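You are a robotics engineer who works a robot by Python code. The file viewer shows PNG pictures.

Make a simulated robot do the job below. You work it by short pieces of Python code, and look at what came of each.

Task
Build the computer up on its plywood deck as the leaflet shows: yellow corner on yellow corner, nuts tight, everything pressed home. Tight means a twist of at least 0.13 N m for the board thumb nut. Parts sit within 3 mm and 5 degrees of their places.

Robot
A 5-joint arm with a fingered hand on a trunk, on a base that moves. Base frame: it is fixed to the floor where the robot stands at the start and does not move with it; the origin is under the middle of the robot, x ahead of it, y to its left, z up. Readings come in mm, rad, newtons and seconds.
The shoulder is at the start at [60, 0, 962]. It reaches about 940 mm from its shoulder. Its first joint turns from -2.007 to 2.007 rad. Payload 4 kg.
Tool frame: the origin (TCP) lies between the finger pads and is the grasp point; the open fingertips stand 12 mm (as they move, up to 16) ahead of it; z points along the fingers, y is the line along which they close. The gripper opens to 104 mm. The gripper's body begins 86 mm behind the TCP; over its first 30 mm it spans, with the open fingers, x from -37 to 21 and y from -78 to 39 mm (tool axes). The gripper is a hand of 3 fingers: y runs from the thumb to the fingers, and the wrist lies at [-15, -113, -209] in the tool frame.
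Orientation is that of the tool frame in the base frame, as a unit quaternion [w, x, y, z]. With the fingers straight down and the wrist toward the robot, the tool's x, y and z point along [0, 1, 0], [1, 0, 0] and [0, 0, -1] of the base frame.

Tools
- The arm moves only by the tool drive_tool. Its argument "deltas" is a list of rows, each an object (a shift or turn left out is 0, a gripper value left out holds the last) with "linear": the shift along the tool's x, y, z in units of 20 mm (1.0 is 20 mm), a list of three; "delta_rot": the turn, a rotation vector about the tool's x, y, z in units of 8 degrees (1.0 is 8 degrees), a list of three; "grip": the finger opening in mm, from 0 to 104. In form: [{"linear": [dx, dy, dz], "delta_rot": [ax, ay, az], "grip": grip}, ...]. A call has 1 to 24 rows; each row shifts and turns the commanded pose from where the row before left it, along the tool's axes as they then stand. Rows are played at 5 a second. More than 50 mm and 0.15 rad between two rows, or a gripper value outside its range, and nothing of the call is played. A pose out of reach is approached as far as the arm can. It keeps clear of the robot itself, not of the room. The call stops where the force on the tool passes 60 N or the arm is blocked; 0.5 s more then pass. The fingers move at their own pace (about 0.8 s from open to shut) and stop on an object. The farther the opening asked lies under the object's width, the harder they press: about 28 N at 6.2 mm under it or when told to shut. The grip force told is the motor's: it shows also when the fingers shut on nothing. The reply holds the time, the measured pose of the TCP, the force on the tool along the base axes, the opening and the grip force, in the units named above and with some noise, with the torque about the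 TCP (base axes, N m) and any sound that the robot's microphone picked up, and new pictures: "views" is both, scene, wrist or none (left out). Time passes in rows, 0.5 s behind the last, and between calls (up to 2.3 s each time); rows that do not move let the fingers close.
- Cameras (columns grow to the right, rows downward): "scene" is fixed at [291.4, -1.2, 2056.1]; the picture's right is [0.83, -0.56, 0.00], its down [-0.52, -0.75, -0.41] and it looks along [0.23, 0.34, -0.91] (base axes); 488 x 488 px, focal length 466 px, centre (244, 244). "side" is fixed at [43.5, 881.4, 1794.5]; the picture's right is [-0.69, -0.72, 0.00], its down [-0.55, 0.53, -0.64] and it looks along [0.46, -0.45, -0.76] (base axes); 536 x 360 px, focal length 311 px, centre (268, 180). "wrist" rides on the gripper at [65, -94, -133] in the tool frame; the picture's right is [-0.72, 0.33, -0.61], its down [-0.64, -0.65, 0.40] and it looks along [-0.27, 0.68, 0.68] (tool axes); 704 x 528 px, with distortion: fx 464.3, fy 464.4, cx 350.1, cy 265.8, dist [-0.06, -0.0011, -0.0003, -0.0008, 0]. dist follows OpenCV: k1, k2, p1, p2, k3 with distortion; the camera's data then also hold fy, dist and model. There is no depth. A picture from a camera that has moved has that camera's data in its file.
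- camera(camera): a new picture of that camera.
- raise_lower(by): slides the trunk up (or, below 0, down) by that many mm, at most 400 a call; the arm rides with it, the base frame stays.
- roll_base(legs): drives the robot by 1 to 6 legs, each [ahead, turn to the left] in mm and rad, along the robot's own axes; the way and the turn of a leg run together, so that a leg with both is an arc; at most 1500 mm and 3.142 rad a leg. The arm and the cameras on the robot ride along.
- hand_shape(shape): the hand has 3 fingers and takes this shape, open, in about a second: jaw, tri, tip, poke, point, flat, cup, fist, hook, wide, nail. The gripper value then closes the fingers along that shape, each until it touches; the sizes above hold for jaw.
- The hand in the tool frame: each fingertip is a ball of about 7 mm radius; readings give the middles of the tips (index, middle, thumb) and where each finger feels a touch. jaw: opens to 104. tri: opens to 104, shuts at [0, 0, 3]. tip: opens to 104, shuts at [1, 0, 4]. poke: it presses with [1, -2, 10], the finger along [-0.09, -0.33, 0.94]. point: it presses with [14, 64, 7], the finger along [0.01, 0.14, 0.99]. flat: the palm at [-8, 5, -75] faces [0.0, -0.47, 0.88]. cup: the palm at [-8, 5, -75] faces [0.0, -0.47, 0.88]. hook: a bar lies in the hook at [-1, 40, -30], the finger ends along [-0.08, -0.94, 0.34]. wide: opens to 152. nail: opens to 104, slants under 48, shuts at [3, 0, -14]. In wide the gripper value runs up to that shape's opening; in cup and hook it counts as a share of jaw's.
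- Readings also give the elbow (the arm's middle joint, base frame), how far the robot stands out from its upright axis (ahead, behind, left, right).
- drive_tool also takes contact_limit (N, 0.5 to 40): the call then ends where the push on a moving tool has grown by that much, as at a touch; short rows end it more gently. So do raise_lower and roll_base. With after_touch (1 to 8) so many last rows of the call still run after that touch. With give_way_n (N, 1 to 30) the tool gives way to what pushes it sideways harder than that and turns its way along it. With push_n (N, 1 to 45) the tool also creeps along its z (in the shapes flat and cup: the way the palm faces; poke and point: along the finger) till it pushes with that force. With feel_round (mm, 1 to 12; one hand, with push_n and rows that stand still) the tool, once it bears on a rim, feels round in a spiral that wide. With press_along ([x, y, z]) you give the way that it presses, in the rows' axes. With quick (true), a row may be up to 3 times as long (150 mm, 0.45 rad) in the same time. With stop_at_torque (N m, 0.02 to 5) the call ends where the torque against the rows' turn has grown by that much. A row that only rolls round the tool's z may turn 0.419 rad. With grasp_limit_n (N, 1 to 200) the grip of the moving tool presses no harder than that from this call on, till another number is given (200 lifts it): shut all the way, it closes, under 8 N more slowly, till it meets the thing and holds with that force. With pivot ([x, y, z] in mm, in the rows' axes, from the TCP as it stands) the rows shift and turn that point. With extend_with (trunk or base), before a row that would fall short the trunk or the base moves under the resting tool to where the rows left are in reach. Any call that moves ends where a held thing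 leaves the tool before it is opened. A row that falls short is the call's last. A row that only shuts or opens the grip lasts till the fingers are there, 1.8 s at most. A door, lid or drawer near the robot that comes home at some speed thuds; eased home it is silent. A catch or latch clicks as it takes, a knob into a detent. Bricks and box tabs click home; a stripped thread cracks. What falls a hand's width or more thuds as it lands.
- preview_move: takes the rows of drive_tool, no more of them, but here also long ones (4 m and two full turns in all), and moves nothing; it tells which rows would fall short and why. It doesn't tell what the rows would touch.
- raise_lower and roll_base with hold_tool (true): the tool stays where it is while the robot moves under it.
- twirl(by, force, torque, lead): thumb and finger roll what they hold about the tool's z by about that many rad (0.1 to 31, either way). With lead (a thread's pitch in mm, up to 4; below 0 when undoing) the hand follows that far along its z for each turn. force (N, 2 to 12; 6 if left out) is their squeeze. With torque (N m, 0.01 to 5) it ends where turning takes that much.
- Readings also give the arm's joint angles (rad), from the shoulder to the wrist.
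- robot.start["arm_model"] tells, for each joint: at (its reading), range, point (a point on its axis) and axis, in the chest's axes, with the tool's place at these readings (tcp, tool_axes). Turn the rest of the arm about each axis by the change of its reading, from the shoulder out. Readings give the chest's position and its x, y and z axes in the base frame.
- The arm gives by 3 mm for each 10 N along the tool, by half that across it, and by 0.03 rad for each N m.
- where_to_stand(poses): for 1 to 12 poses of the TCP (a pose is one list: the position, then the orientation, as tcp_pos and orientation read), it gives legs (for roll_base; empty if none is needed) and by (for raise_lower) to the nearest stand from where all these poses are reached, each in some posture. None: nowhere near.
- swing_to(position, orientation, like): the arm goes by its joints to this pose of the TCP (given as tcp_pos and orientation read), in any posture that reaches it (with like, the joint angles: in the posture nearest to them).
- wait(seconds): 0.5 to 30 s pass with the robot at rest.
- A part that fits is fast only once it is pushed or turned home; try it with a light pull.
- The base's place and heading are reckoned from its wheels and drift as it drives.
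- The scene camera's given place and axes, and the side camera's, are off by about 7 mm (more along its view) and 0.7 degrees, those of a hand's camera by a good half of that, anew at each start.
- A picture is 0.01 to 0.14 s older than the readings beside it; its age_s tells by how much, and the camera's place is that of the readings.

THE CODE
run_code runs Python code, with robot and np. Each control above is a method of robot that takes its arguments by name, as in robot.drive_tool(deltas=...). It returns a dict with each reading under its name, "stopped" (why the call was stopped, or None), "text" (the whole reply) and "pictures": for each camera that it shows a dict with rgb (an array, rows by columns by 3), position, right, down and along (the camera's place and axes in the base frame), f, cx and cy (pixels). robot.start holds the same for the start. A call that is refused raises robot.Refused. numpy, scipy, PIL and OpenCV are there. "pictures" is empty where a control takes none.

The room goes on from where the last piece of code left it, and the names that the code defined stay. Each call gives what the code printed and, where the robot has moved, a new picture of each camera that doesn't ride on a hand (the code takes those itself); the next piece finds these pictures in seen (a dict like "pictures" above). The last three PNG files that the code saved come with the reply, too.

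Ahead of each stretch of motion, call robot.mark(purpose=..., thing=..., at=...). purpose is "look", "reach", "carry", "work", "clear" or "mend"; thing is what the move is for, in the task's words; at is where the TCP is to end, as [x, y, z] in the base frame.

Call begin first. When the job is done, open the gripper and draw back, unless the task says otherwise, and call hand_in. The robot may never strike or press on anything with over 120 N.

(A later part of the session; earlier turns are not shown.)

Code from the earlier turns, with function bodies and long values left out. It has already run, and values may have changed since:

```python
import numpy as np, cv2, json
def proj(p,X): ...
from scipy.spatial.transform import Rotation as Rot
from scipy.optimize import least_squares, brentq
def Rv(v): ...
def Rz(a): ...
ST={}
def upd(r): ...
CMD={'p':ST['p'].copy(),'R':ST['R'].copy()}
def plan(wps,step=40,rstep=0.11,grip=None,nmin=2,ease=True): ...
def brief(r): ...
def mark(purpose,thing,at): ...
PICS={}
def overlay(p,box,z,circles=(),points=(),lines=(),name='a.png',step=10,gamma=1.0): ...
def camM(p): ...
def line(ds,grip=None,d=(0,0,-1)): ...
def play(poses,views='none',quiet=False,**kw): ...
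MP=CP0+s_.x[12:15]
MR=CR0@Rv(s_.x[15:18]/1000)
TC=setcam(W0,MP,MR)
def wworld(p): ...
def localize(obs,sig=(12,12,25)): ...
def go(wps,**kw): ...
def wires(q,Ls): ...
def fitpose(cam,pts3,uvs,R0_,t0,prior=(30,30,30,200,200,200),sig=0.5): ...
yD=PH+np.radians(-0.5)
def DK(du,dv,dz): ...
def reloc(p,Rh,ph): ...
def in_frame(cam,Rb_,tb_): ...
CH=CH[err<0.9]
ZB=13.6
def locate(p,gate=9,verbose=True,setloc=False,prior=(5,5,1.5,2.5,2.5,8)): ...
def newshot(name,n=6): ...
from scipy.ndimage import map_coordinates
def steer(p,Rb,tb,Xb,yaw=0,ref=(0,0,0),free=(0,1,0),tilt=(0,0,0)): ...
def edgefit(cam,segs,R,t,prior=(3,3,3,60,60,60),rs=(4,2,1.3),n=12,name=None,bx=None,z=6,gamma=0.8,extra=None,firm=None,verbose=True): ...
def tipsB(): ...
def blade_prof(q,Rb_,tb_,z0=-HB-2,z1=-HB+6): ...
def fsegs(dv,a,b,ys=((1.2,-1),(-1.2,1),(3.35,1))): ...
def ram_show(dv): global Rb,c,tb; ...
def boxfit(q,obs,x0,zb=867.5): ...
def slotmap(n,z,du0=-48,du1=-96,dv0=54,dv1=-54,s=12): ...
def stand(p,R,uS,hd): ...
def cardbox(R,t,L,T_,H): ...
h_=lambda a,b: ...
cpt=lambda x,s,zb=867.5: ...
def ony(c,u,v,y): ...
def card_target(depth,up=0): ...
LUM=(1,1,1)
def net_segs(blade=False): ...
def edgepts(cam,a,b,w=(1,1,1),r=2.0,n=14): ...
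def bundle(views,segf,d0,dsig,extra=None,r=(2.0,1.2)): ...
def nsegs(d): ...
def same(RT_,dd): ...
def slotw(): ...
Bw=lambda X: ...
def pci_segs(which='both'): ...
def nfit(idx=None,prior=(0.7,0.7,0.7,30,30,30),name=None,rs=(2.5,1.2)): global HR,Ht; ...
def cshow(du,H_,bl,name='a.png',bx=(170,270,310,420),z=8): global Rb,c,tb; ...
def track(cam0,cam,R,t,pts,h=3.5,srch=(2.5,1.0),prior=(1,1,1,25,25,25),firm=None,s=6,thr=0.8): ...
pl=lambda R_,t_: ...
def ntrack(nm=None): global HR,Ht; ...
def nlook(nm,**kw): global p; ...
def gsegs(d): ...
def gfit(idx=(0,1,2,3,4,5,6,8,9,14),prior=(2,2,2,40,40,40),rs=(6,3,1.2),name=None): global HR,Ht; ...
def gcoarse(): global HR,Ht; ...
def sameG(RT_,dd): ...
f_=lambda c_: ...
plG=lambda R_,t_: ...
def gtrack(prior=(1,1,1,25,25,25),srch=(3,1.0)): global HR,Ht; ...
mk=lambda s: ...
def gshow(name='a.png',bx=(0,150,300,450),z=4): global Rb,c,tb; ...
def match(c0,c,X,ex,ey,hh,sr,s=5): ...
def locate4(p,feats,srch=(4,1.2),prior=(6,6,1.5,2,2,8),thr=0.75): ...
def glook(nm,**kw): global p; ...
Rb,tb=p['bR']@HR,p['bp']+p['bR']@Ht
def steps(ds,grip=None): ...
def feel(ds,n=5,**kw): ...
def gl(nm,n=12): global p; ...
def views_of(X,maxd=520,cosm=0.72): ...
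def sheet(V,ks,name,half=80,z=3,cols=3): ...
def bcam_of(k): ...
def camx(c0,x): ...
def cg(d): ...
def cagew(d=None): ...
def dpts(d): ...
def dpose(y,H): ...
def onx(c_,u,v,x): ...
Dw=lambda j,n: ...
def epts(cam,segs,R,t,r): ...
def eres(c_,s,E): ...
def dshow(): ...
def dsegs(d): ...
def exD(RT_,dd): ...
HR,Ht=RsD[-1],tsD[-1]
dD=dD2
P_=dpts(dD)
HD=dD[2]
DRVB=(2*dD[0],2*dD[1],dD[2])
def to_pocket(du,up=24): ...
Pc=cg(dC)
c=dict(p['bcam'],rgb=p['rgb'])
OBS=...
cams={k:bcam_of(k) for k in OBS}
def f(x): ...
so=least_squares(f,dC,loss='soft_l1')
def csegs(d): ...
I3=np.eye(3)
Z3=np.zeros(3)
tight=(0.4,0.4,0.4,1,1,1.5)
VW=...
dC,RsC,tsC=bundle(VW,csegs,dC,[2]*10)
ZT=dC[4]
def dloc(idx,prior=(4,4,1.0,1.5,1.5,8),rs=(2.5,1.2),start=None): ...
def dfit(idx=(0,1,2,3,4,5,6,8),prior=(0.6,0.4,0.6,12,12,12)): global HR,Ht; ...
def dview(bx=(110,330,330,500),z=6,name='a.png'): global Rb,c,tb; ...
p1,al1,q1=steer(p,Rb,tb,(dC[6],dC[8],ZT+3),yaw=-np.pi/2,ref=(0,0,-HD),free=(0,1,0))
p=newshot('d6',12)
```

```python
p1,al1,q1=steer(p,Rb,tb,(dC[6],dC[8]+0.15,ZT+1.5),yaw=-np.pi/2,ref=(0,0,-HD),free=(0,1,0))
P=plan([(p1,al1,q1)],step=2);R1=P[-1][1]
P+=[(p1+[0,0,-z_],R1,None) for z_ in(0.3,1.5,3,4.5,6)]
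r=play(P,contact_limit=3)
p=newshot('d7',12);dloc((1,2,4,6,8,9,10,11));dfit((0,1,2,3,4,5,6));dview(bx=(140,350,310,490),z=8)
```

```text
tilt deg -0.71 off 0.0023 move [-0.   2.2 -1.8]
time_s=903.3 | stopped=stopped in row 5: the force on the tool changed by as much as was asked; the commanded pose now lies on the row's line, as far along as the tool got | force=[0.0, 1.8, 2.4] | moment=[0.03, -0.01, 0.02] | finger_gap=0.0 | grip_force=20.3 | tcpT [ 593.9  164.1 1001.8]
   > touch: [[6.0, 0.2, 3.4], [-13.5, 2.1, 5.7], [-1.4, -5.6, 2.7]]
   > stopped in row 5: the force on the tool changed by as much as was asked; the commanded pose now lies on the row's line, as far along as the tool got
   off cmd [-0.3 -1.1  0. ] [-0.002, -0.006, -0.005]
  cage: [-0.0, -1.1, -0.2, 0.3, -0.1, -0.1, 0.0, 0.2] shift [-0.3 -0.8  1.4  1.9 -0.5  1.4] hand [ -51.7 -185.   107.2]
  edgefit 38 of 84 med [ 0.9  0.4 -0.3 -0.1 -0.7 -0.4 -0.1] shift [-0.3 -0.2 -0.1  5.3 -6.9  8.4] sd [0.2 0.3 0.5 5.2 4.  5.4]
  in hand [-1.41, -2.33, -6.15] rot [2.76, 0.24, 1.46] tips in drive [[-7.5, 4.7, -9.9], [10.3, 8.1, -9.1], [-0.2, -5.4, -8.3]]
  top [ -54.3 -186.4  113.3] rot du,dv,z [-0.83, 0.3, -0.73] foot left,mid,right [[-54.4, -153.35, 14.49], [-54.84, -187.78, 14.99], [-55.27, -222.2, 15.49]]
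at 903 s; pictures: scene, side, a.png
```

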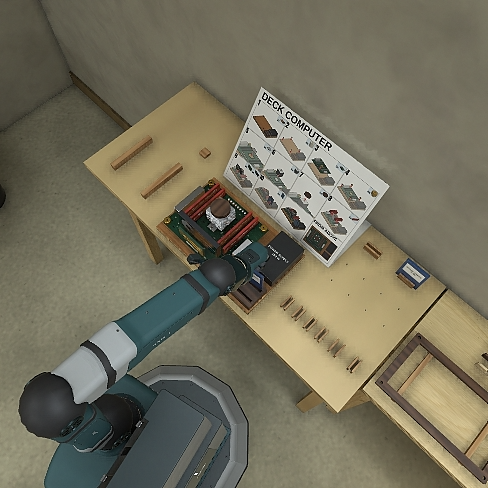

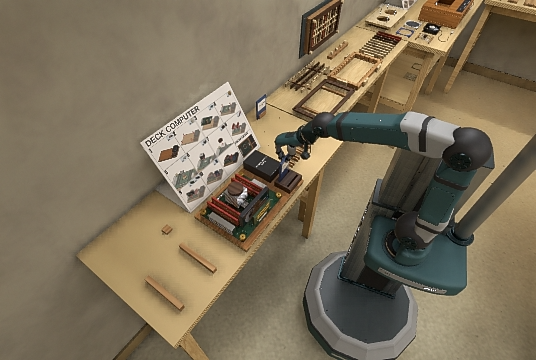

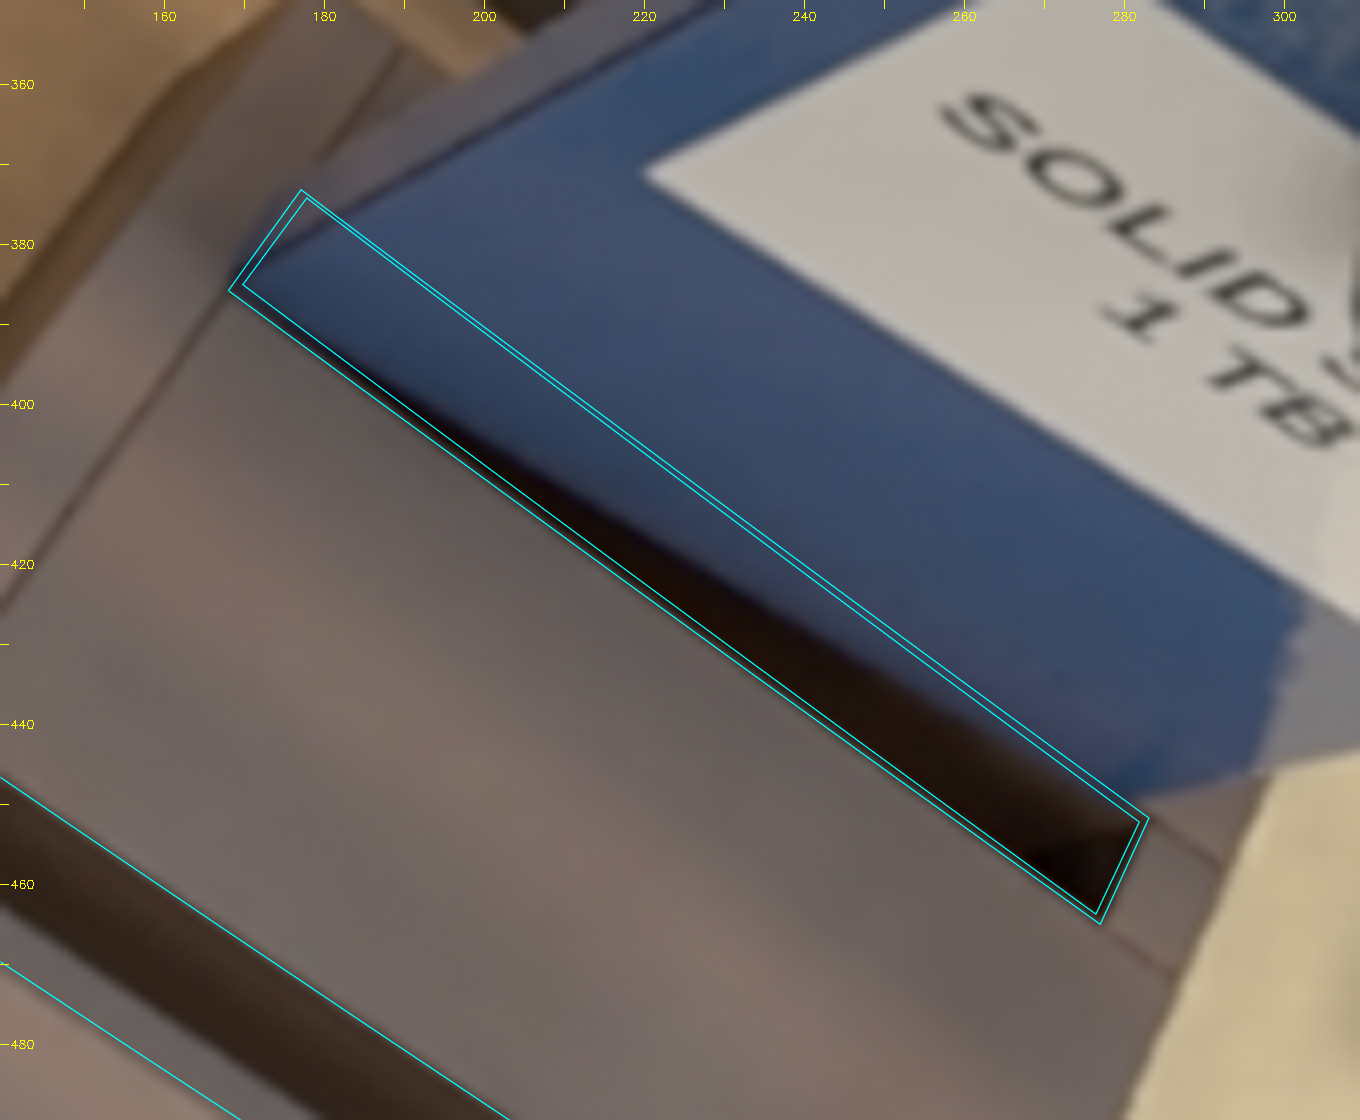

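```python
print(ST['r']['fingertips'],ST['r']['finger_gap'],PICS['d6']['tips'])
overlay(p,(140,250,440,490),4.5,step=10,gamma=0.7,name='a.png')
overlay(PICS['d6'],(140,250,440,490),4.5,step=10,gamma=0.7,name='b.png')
```

```text
[[6.0, 2.1, 3.9], [-11.9, 5.1, 3.4], [-1.0, -8.1, 1.9]] 0.0 [[7.0, 5.7, 4.0], [-11.5, 6.2, 3.5], [1.5, -10.7, 3.5]]
at 903 s; pictures: a.png, b.png
```

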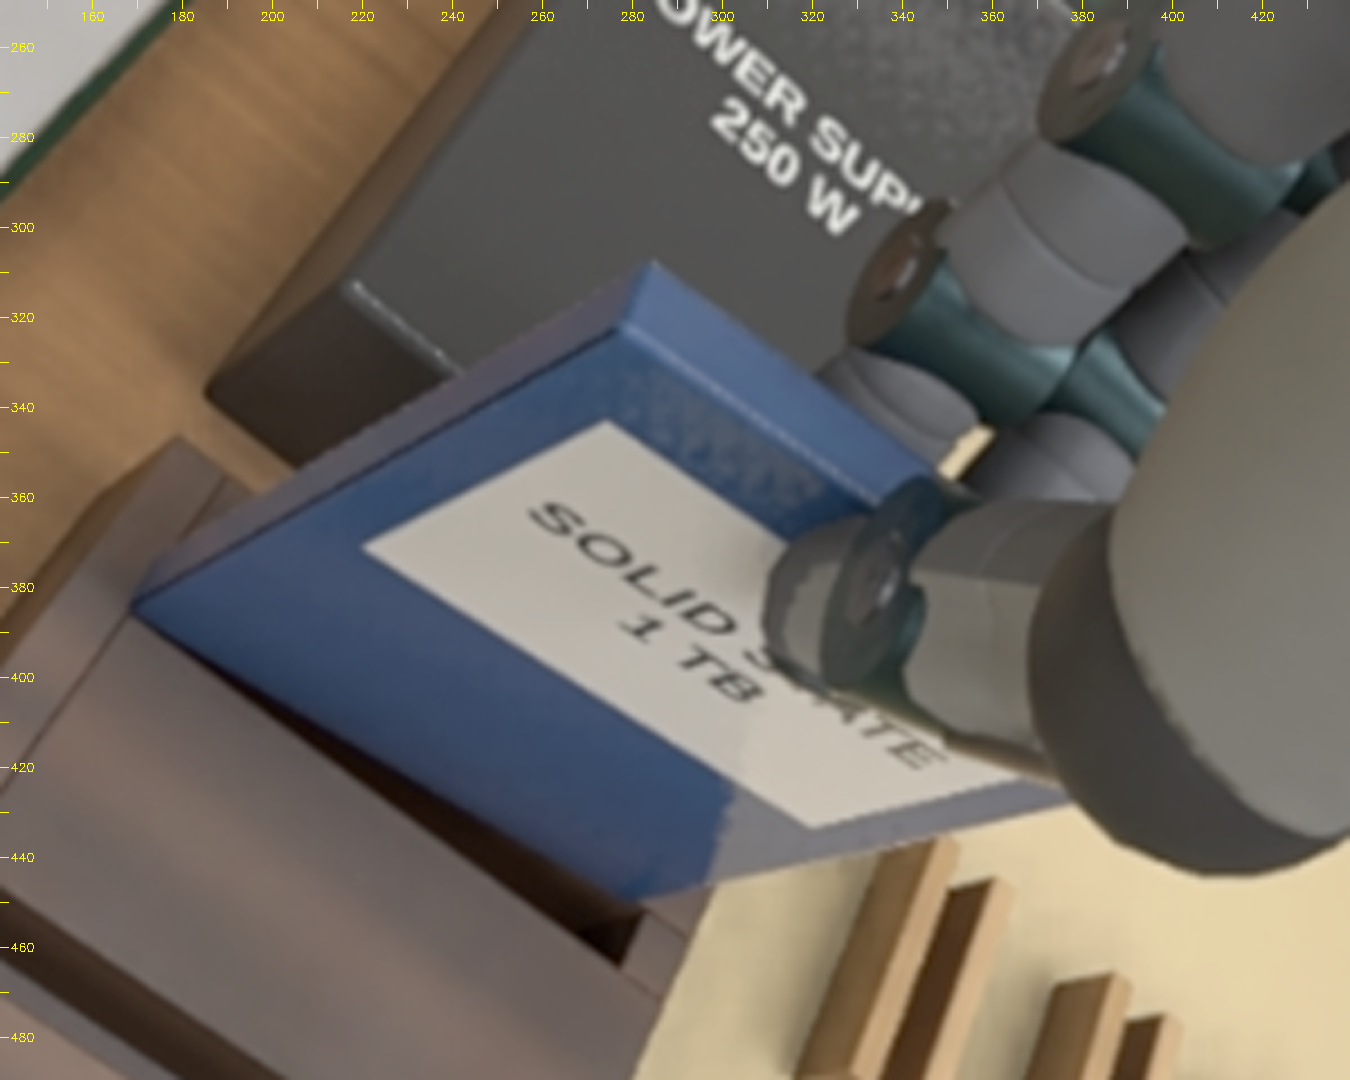

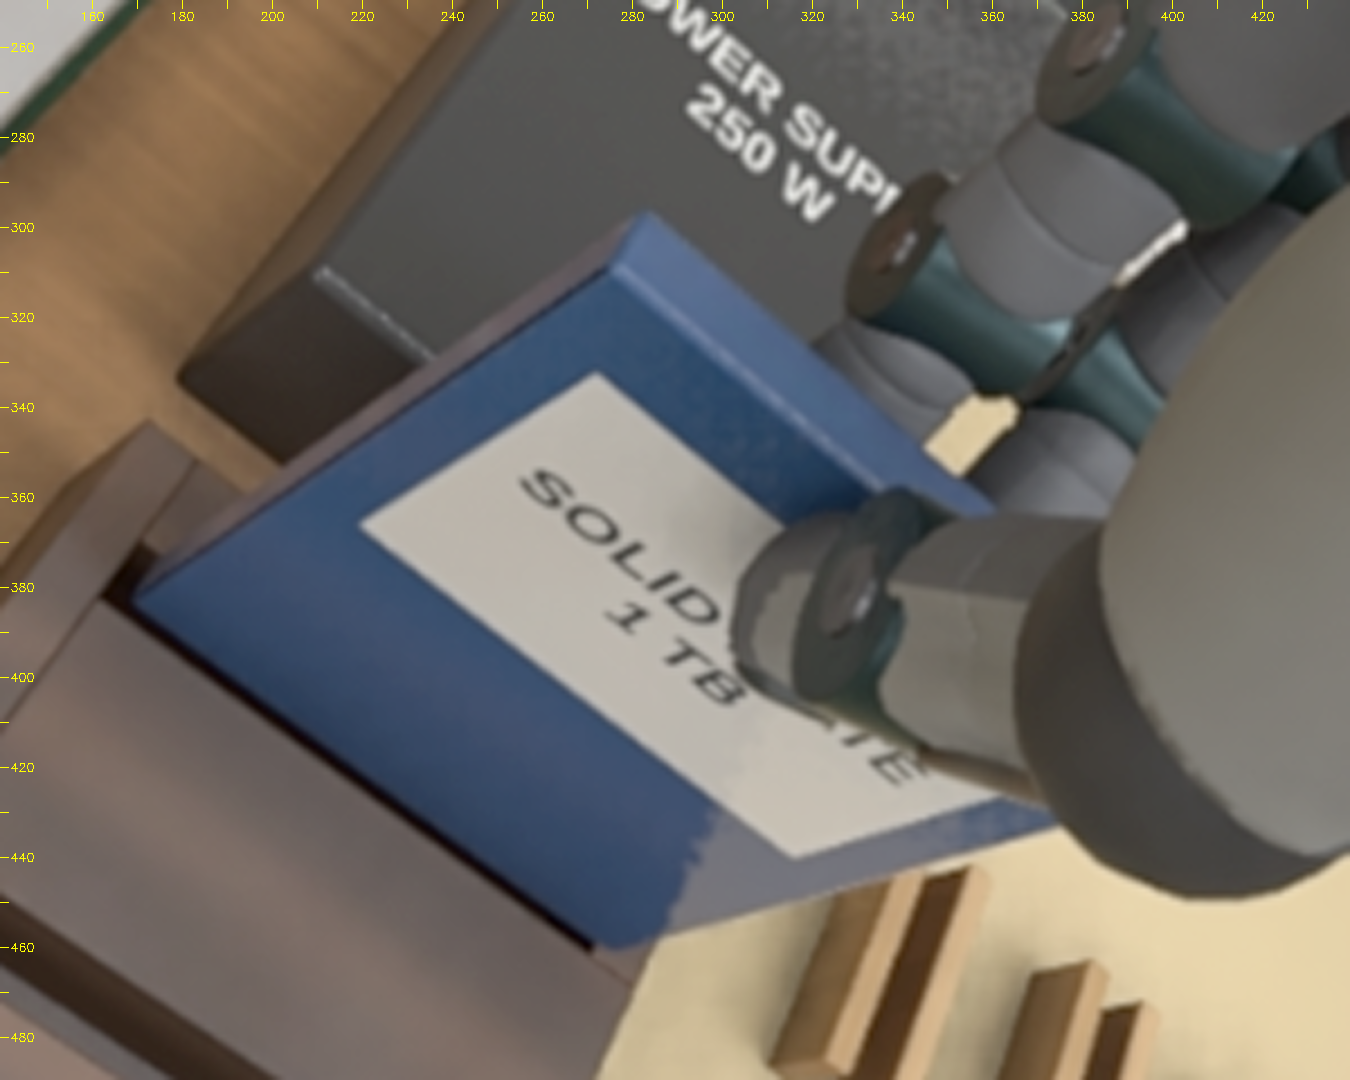

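```python
tc=dict(TC,rgb=p['rgb']);HR6,Ht6=HR.copy(),Ht.copy()
HR,Ht,res=fitpose(tc,[P_[n] for n in('bL','bR','TL','BL','BR','tLB','tLF')],[(168.7,384.5),(281.2,450.3),(274.5,343),(220,371.2),(320.7,434),(285.2,307.4),(277.2,322.3)],HR,Ht,prior=(5,5,5,150,150,150));print(res)
dfit((0,1,2,3,4,5,6,9),prior=(3,3,3,50,50,50));dloc((2,4,6,8,9,10,11));dview(bx=(140,350,310,490),z=8)
print(ST['r']['text'])
```

```text
[ 0.2  0.1 -0.3  0.2 -0.3 -0.3 -0.1 -0.5  0.4 -0.1 -0.2 -0.   0.5  0.8]
  edgefit 89 of 96 med [ 0.1  0.3 -0.  -0.  -0.6 -0.1 -0.1 -0.5] shift [-0.2  0.2  0.5  3.8 11.  -6.3] sd [0.3 0.5 0.9 3.3 3.2 4.4]
  in hand [-2.97, -3.75, -7.56] rot [0.25, 2.53, -5.51] tips in drive [[-7.8, 6.7, -11.8], [10.2, 8.0, -10.5], [-2.0, -4.1, -9.6]]
  cage: [1.1, -0.1, 0.2, -0.3, -0.1, -0.0, 0.2] shift [-0.  -0.1  1.2  1.9 -0.7 -1.7] hand [ -51.7 -185.2  107.1]
  top [ -55.8 -188.   114.5] rot du,dv,z [1.33, -2.14, 6.21] foot left,mid,right [[-55.98, -151.34, 17.03], [-52.24, -185.55, 16.3], [-48.5, -219.77, 15.57]]
time_s: 903.3
tcp_pos: [553.6, 270.6, 1001.8]
orientation: [0.022, 0.669, 0.743, 0.008]
force: [0.0, 1.8, 2.4]
moment: [0.03, -0.01, 0.02]
finger_gap: 0.0
grip_force: 20.3
shape: jaw
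fingertips: [[6.0, 2.1, 3.9], [-11.9, 5.1, 3.4], [-1.0, -8.1, 1.9]]
touch: [[6.0, 0.2, 3.4], [-13.5, 2.1, 5.7], [-1.4, -5.6, 2.7]]
joint angles: [1.808, -0.082, 0.0, 2.033, 0.0, 0.503, -0.033]
elbow: [92.0, 216.3, 1304.4]
joints allow a turn about the tool's z of: [0.0, 0.0]
trunk travel left (down, up): [-475.0, 515.0]
robot x, y, heading: [98.3, 159.9, 1.89]
stands out: [286.0, 286.0, 326.0, 508.0]
chest position: [100.5, 160.7, 963.0]
chest axes: [[-0.3134, 0.9496, -0.0001], [-0.9496, -0.3134, -0.0001], [-0.0001, 0.0001, 1.0]]
stopped in row 5: the force on the tool changed by as much as was asked; the commanded pose now lies on the row's line, as far along as the tool got
at 903 s; pictures: a.png
```

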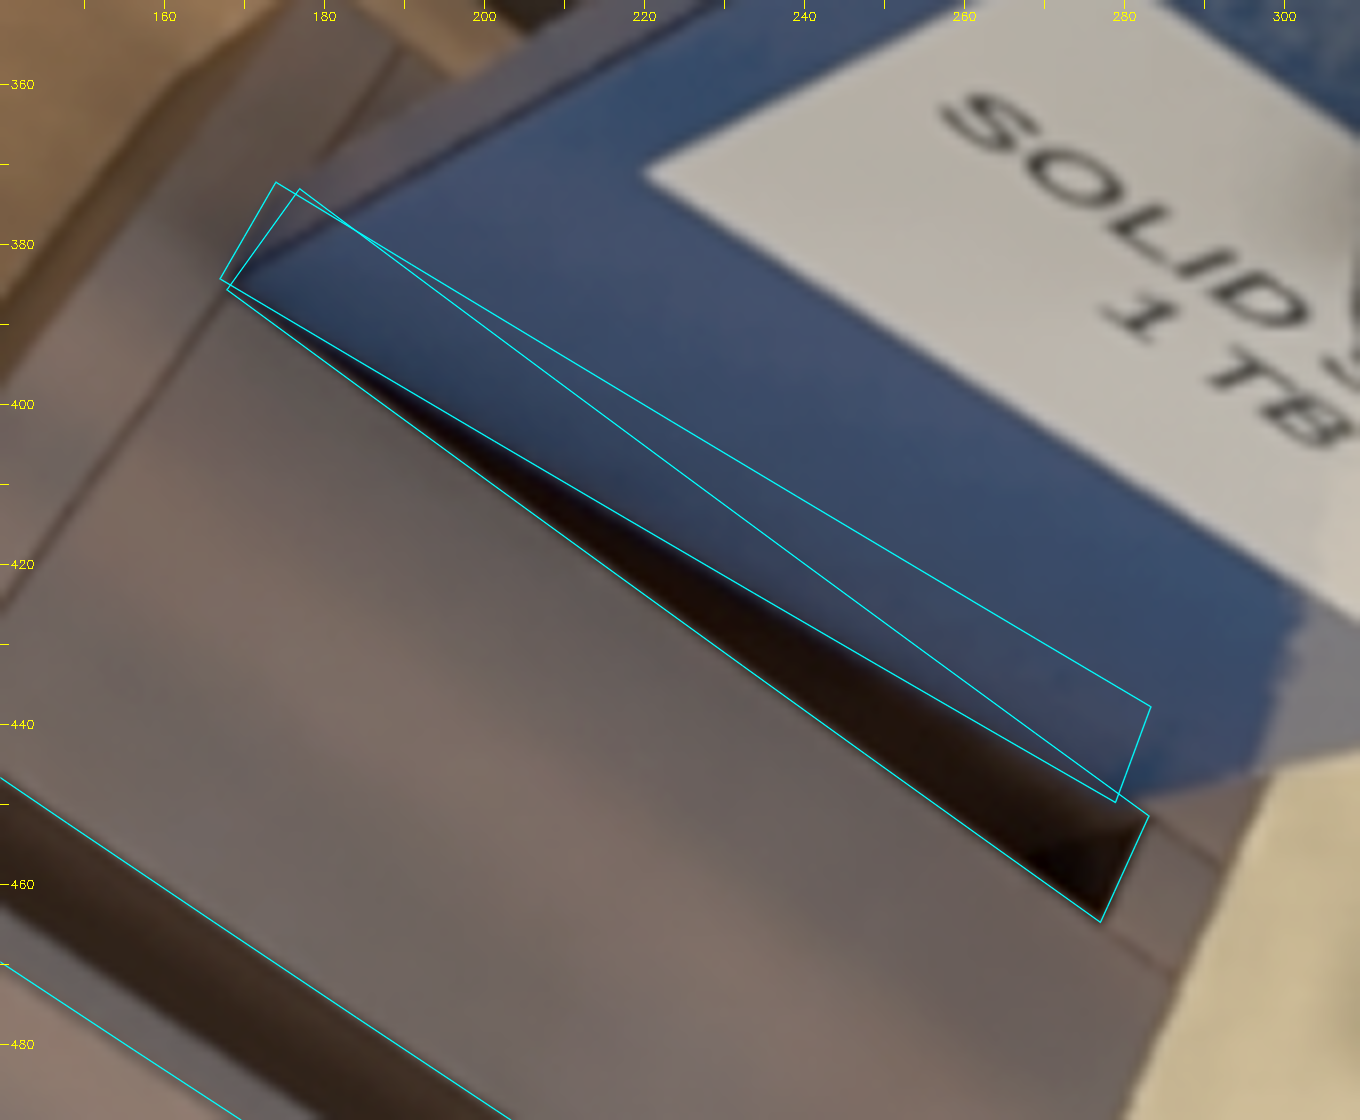

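```python
mark('mend','drive',CMD['p']+[0,0,2.5])
r=play(line([1.2,1.3,0,0],d=(0,0,1)),grasp_limit_n=12);print(r['fingertips'])
p=newshot('d8',12)
overlay(p,(140,250,440,490),4.5,step=10,gamma=0.7,name='b.png')
```

```text
time_s=904.6 | stopped=None | force=[-0.7, 0.3, -0.5] | moment=[-0.02, 0.01, -0.01] | finger_gap=0.0 | grip_force=11.9 | tcpT [ 594.3  163.5 1005.2]
   > mean force: [0.25, 0.05, -0.29]
   > touch: [[6.7, 1.1, 3.2], [-11.0, 0.2, 2.8], [1.4, -5.8, 2.7]]
   off cmd [ 0.2 -1.7  0.9] [-0.0, -0.004, -0.002]
[[6.1, 4.0, 3.1], [-10.6, 3.9, 2.9], [1.1, -7.3, 2.4]]
at 905 s; pictures: scene, side, b.png
```

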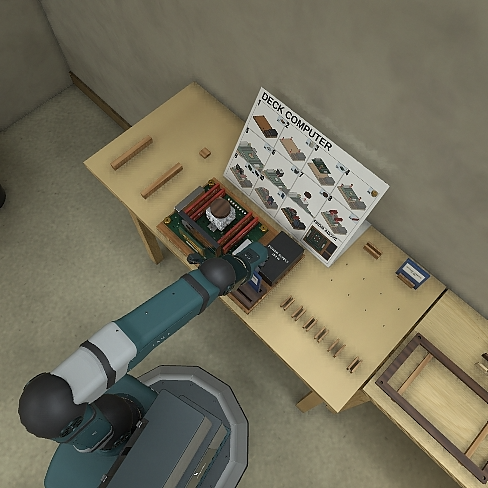

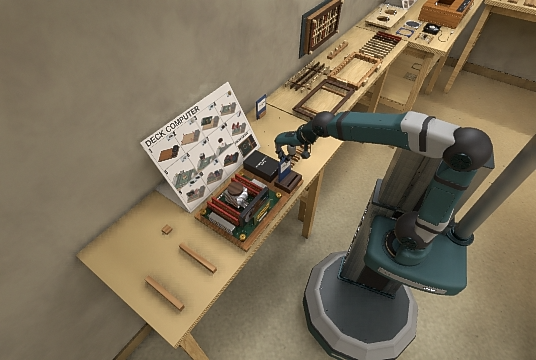

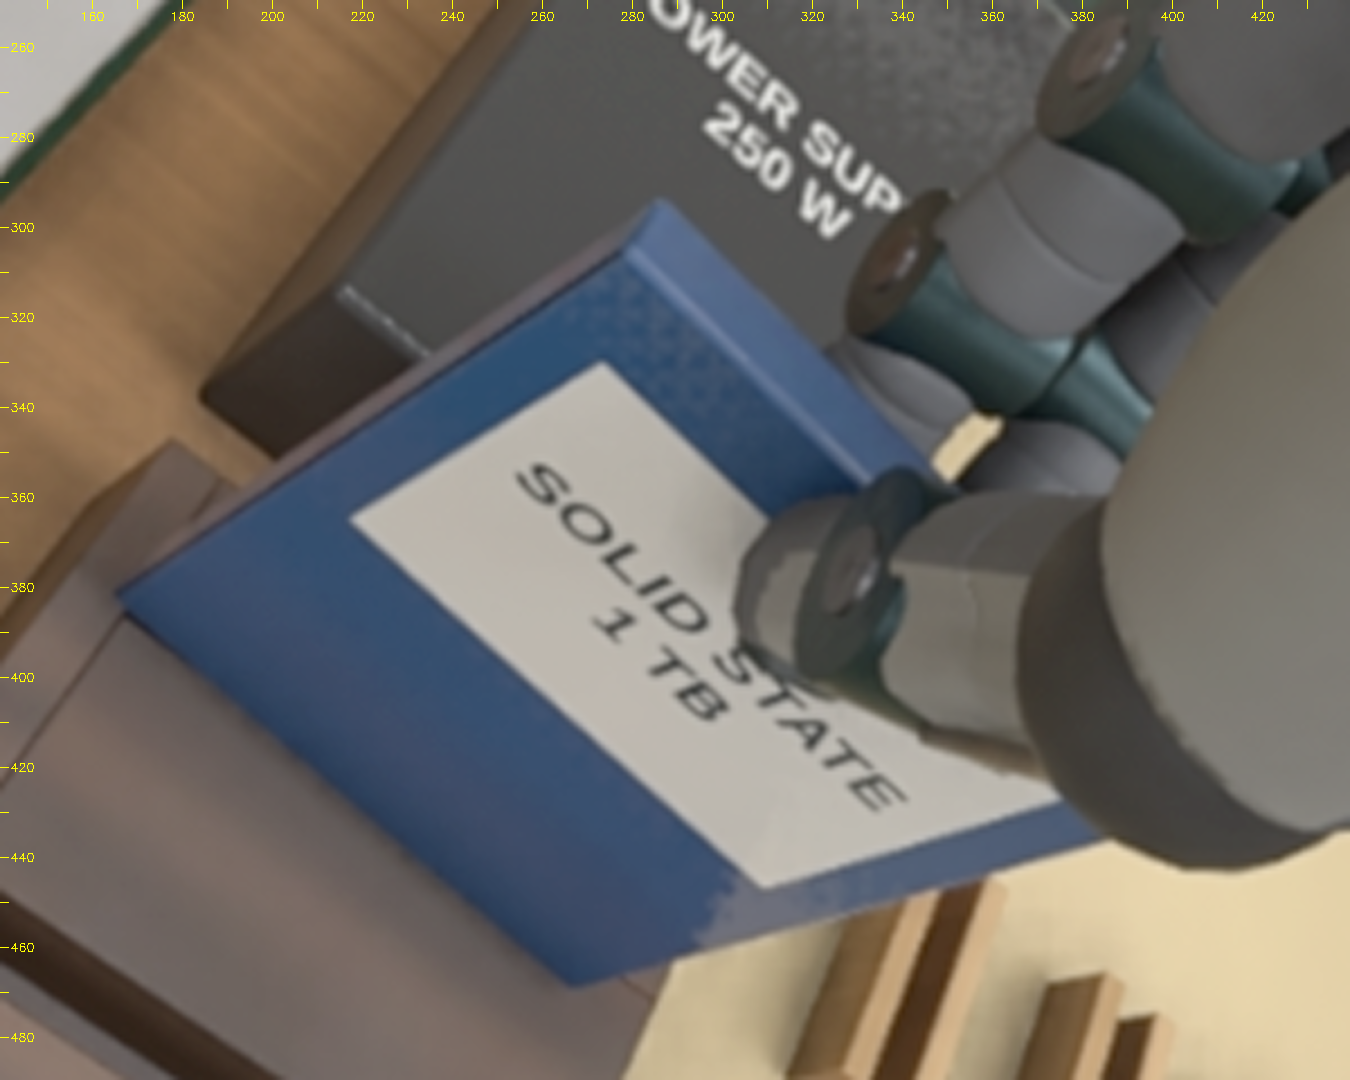

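```python
tc=dict(TC,rgb=p['rgb'])
HR,Ht,res=fitpose(tc,[P_[n] for n in('bL','bR','TL','BL','BR','tLB','tLF')],[(165.4,381.8),(268,469.2),(273.8,329.8),(217.2,365),(309.6,447.2),(286.3,293.4),(278.5,305.2)],HR,Ht,prior=(5,5,5,150,150,150));print(res)
dfit((0,1,2,3,4,5,6,8,9),prior=(3,3,3,50,50,50));dloc((4,6,8,9,10,11));dview(bx=(140,350,310,490),z=8)
print(np.round([HR.T@(np.array(t_)-Ht) for t_ in ST['r']['touch']],1).tolist())
```

```text
[ 0.   0.2 -0.2  0.2 -0.8 -0.3 -0.1 -0.6  0.4 -0.2  1.   0.1 -0.1  0.4]
  edgefit 104 of 108 med [ 0.1  0.3  0.1 -0.  -0.9 -0.2 -0.1 -0.  -0.5] shift [-0.3 -0.   0.1  2.6  9.2 -3.4] sd [0.2 0.3 0.5 2.  2.  3.3]
  in hand [-1.16, -3.29, -6.31] rot [4.0, 1.89, 4.88] tips in drive [[-7.6, 7.3, -9.1], [9.1, 8.6, -8.4], [-1.6, -3.6, -9.0]]
  cage: [-0.2, 0.2, -0.2, -0.1, 0.1, 0.2] shift [-0.6  0.5  0.6  1.3 -0.4  1.4] hand [ -52.  -185.1  109.3]
  top [ -55.5 -186.2  115.5] rot du,dv,z [0.92, 1.58, -4.11] foot left,mid,right [[-55.69, -150.16, 17.78], [-58.17, -184.49, 17.26], [-60.64, -218.83, 16.74]]
[[-7.9, 4.4, -9.5], [9.8, 4.9, -8.5], [-2.1, -2.1, -9.2]]
at 905 s; pictures: a.png
```

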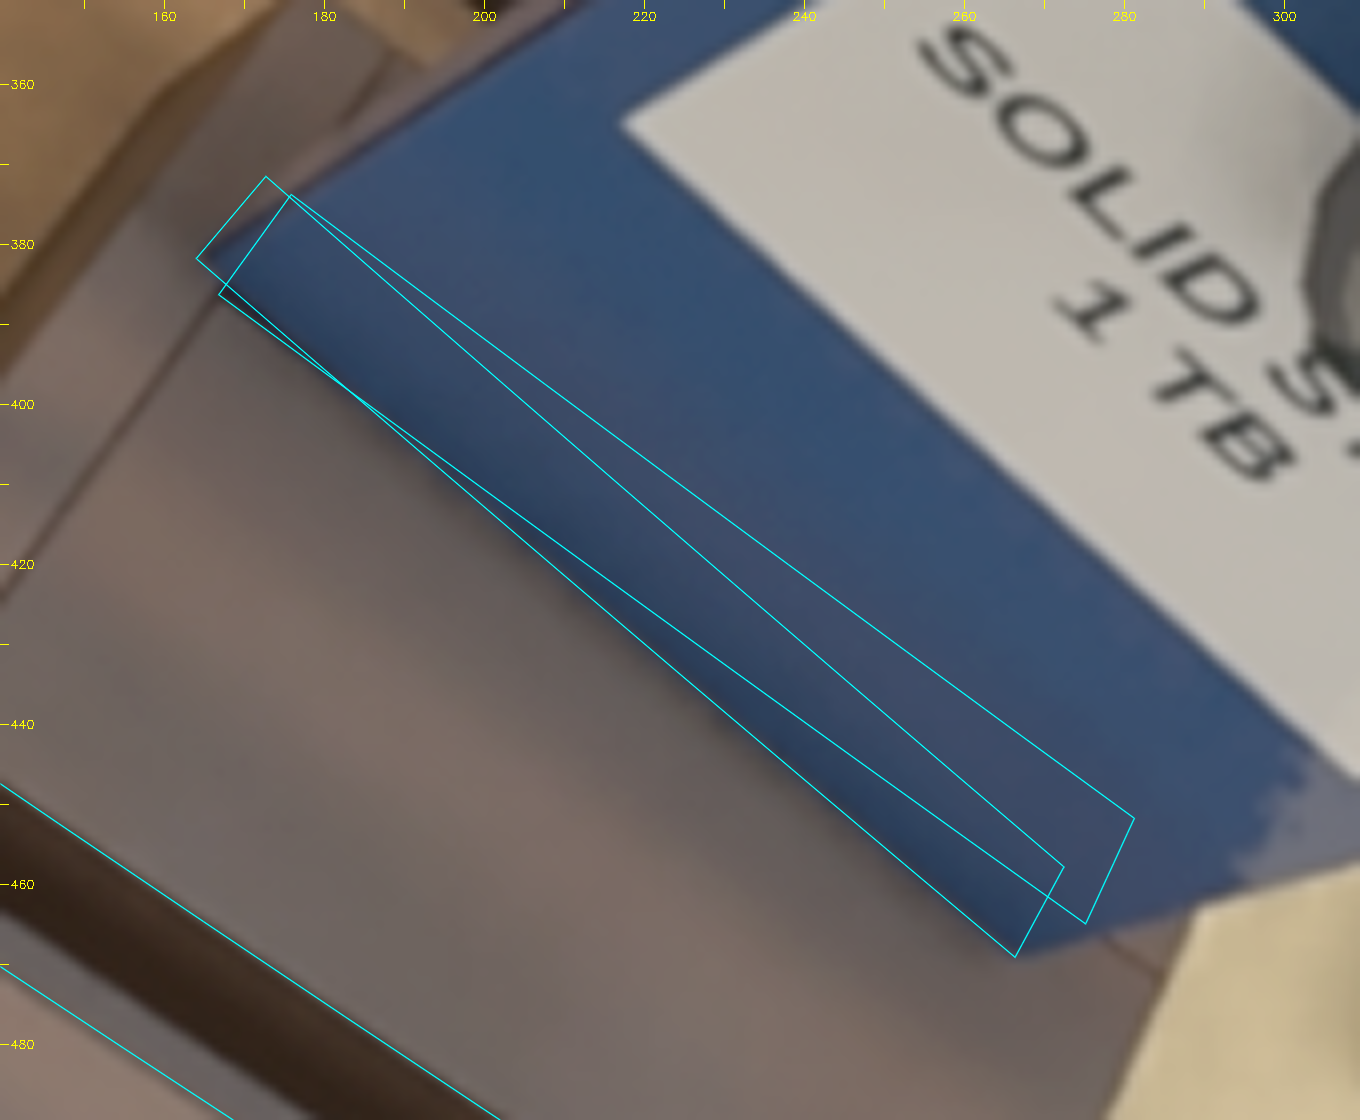

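```python
def dcoarse():
    global HR,Ht
    g=cv2.GaussianBlur(p['rgb'].astype(np.float32).sum(2),(0,0),1.5);gm=np.hypot(cv2.Sobel(g,cv2.CV_32F,1,0),cv2.Sobel(g,cv2.CV_32F,0,1));S=[dsegs(dD)[i] for i in(0,1,2,3,4,5,6,8)]
    X=np.vstack([np.linspace(s[0],s[1],12) for s in S]);best=(-1,);pv=np.array([0,-2,3.])
    for az in np.radians(np.arange(-12,12.1,1)):
        for ay in np.radians(np.arange(-3,3.1,1)):
            for ax in np.radians(np.arange(-5,5.1,0.7)):
                M=Rv([ax,ay,az])
                for dy in(-1,0,1):
                    R_,t_=M@HR,pv+M@(Ht-pv)+[0,dy,0];sc=np.sqrt(map_coordinates(gm,proj(TC,X@R_.T+t_).T[::-1],order=1)).mean()
                    if sc>best[0]: best=(sc,R_,t_)
    HR,Ht=best[1:]
r=upd(robot.wait(seconds=0.5));brief(r);print(r['fingertips'])
p=newshot('d9',12);dcoarse();dfit((0,1,2,3,4,5,6,8,9),prior=(3,3,3,50,50,50))
overlay(p,(140,250,440,490),4.5,step=10,gamma=0.7,name='b.png',lines=wires(dict(TC),cardbox(HR,Ht,*DRVB)[:1]))
```

```text
time_s=905.1 | stopped=None | force=[0.4, -0.7, -0.6] | moment=[0.0, -0.01, -0.02] | finger_gap=0.0 | grip_force=11.5 | tcpT [ 594.3  163.5 1005.2]
   > mean force: [0.09, 0.19, -0.42]
   > touch: [[5.8, 1.9, 4.2], [-12.0, 0.2, 2.8], [1.5, -6.6, 3.3]]
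[[4.8, 5.7, 3.7], [-10.6, 3.9, 2.9], [1.1, -8.5, 2.2]]
  edgefit 95 of 108 med [ 0.1  0.2  0.  -0.  -1.  -0.1 -0.1 -0.  -0.6] shift [ -0.8  -0.5   0.3 -11.9  16.4  12. ] sd [0.2 0.3 0.5 2.2 2.1 3.5]
  in hand [-1.65, -2.62, -6.03] rot [4.57, 0.87, 6.61] tips in drive [[-7.3, 8.3, -9.2], [8.2, 8.2, -8.2], [-2.0, -5.5, -8.7]]
at 905 s; pictures: scene, side, b.png
```

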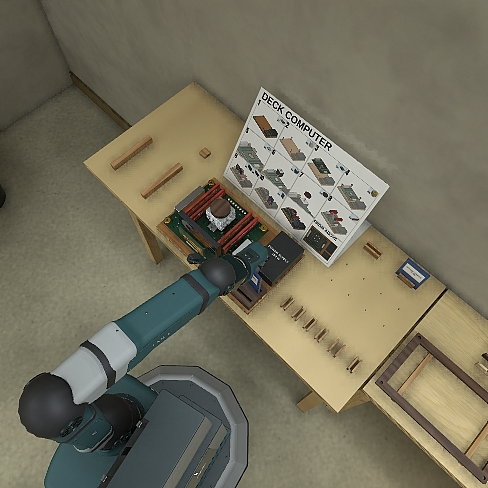

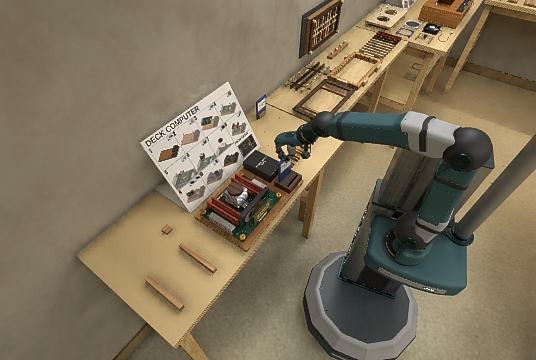

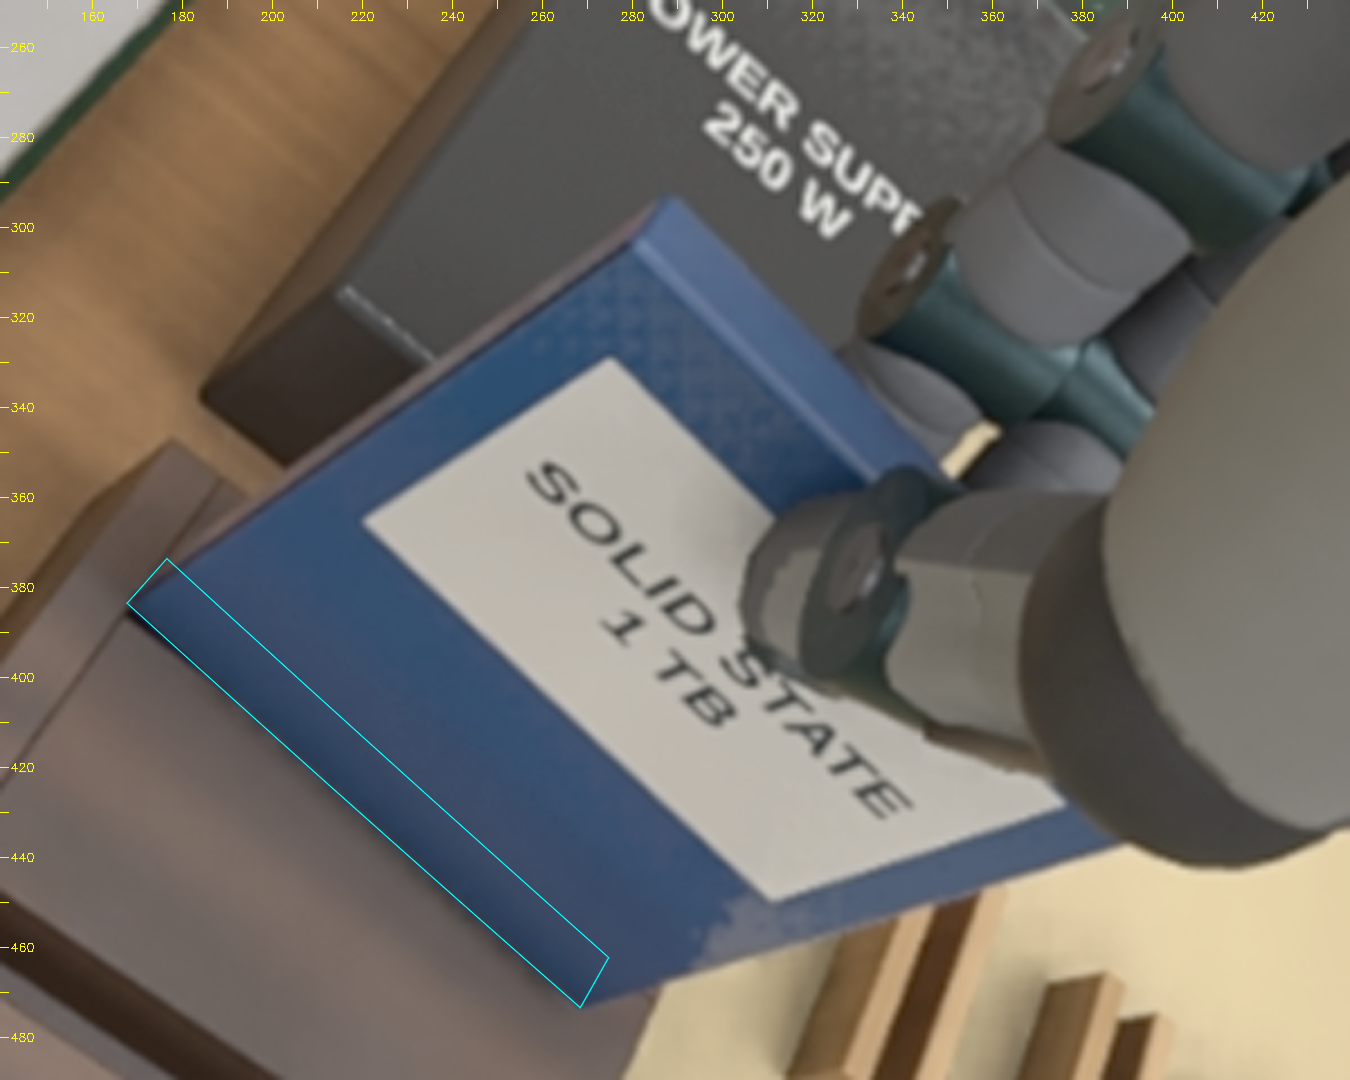

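```python
r=play(line([0,0,0],d=(0,0,1)),grasp_limit_n=18);print(r['fingertips'])
p=newshot('d10',12);dcoarse();dfit((0,1,2,3,4,5,6,8,9),prior=(3,3,3,50,50,50))
overlay(p,(140,250,440,490),4.5,step=10,gamma=0.7,name='b.png',lines=wires(dict(TC),cardbox(HR,Ht,*DRVB)[:1]))
```

```text
time_s=906.1 | stopped=None | force=[-0.2, -1.0, -0.2] | moment=[-0.03, 0.0, -0.02] | finger_gap=0.0 | grip_force=17.9 | tcpT [ 594.3  163.4 1005.4]
   > mean force: [0.06, -0.11, -0.4]
   > touch: [[7.2, 0.3, 2.6], [-12.6, 4.4, 5.8], [-2.4, -4.8, 1.9]]
   off cmd [ 0.2 -1.8  1.1] [-0.0, -0.007, -0.002]
[[8.0, 1.3, 2.6], [-10.8, 4.9, 5.0], [-3.4, -5.7, 1.6]]
  edgefit 59 of 108 med [ 0.1  0.2 -0.5 -0.  -0.3 -0.  -0.1  0.5 -0.1] shift [  0.3  -1.1  -2.9  22.3  29.3 -40.3] sd [0.4 0.6 1.2 6.9 4.1 8. ]
  in hand [-1.05, -3.63, -8.98] rot [10.47, -0.34, -7.73] tips in drive [[-8.2, 8.1, -10.3], [10.9, 9.5, -12.4], [2.1, -0.4, -10.8]]
at 906 s; pictures: scene, side, b.png
```

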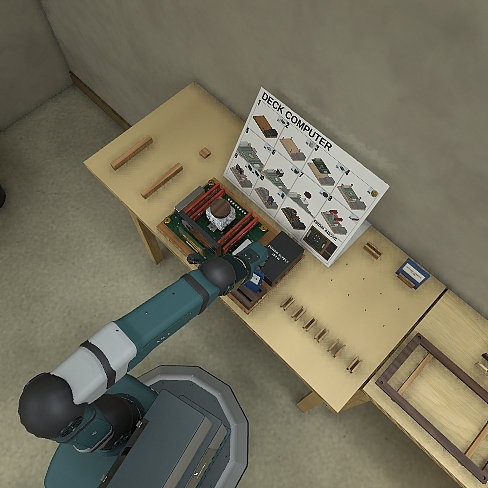

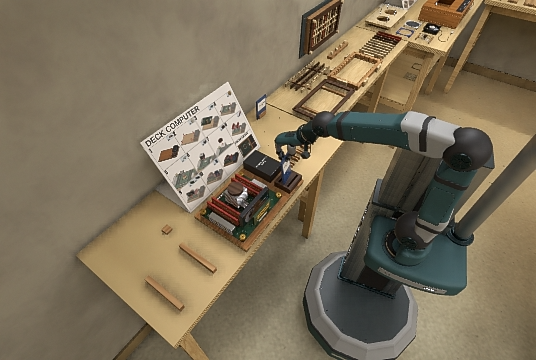

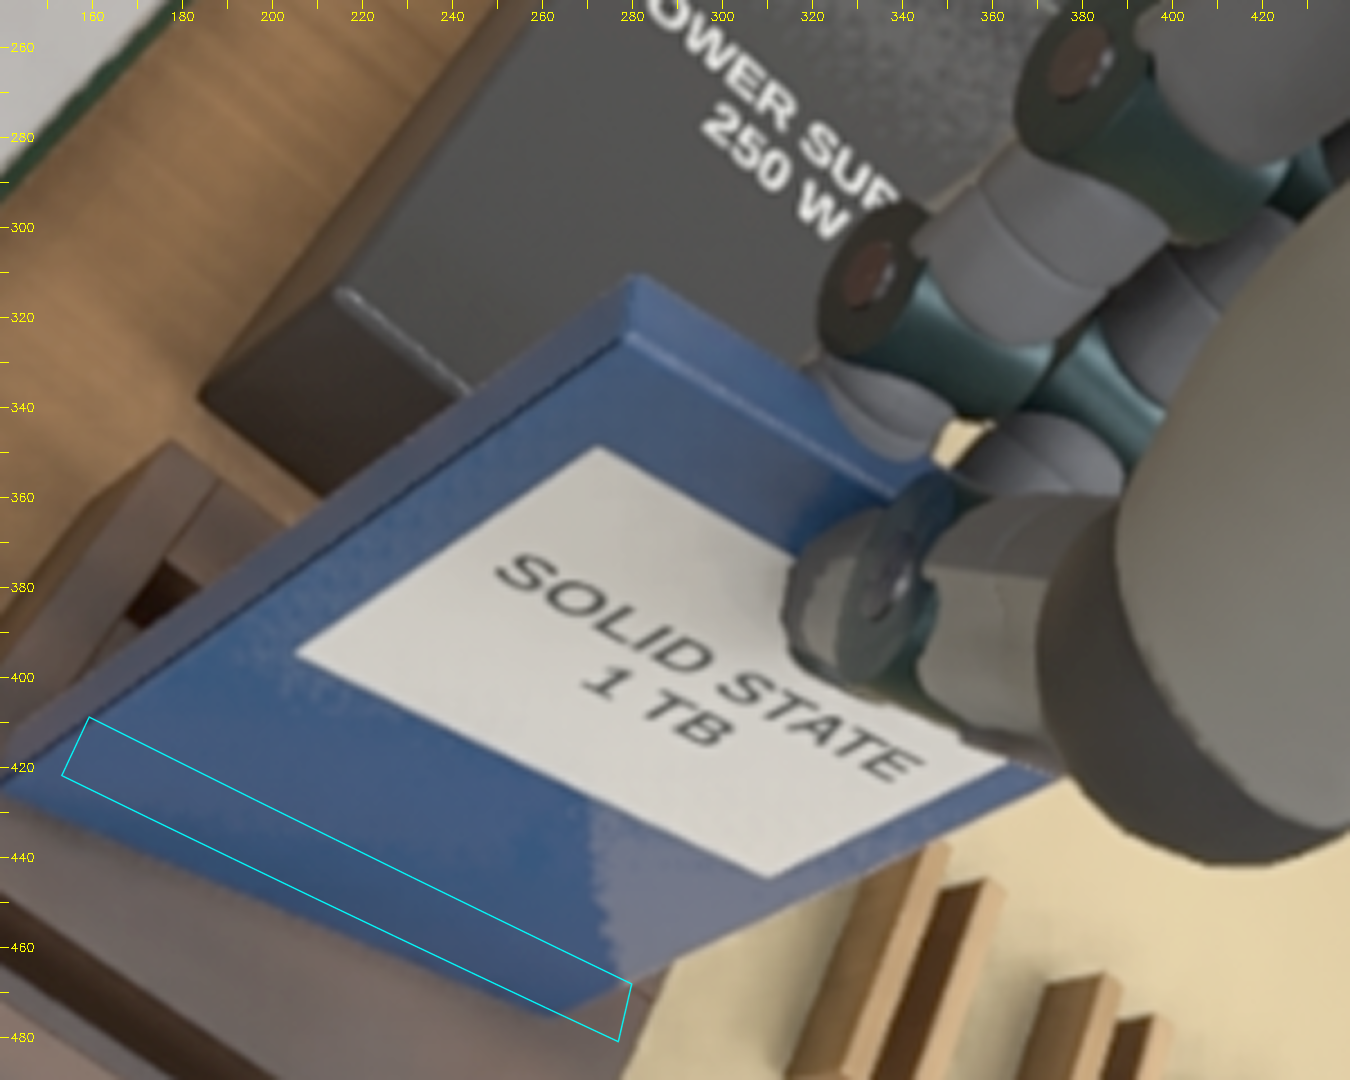

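```python
r=play(line([0,1,1.5,1.5,0,0],d=(0,0,1)),grasp_limit_n=7);print(r['fingertips'])
p=newshot('d11',12)
overlay(p,(120,250,440,510),4.2,step=10,gamma=0.7,name='b.png')
```

```text
time_s=907.5 | stopped=None | force=[-0.5, -0.3, -0.9] | moment=[0.02, 0.03, 0.01] | finger_gap=0.0 | grip_force=6.3 | tcpT [ 593.6  163.5 1007.1]
   > mean force: [0.1, 0.01, -0.6]
   > touch: [[6.9, 1.4, 3.8], [-10.8, 2.2, 4.4], [-0.7, -4.9, 3.0]]
   off cmd [-0.5 -1.8 -1.2] [-0.0, -0.007, -0.002]
[[6.5, 2.8, 4.1], [-10.8, 3.7, 4.0], [-1.0, -7.9, 3.3]]
at 908 s; pictures: scene, side, b.png
```

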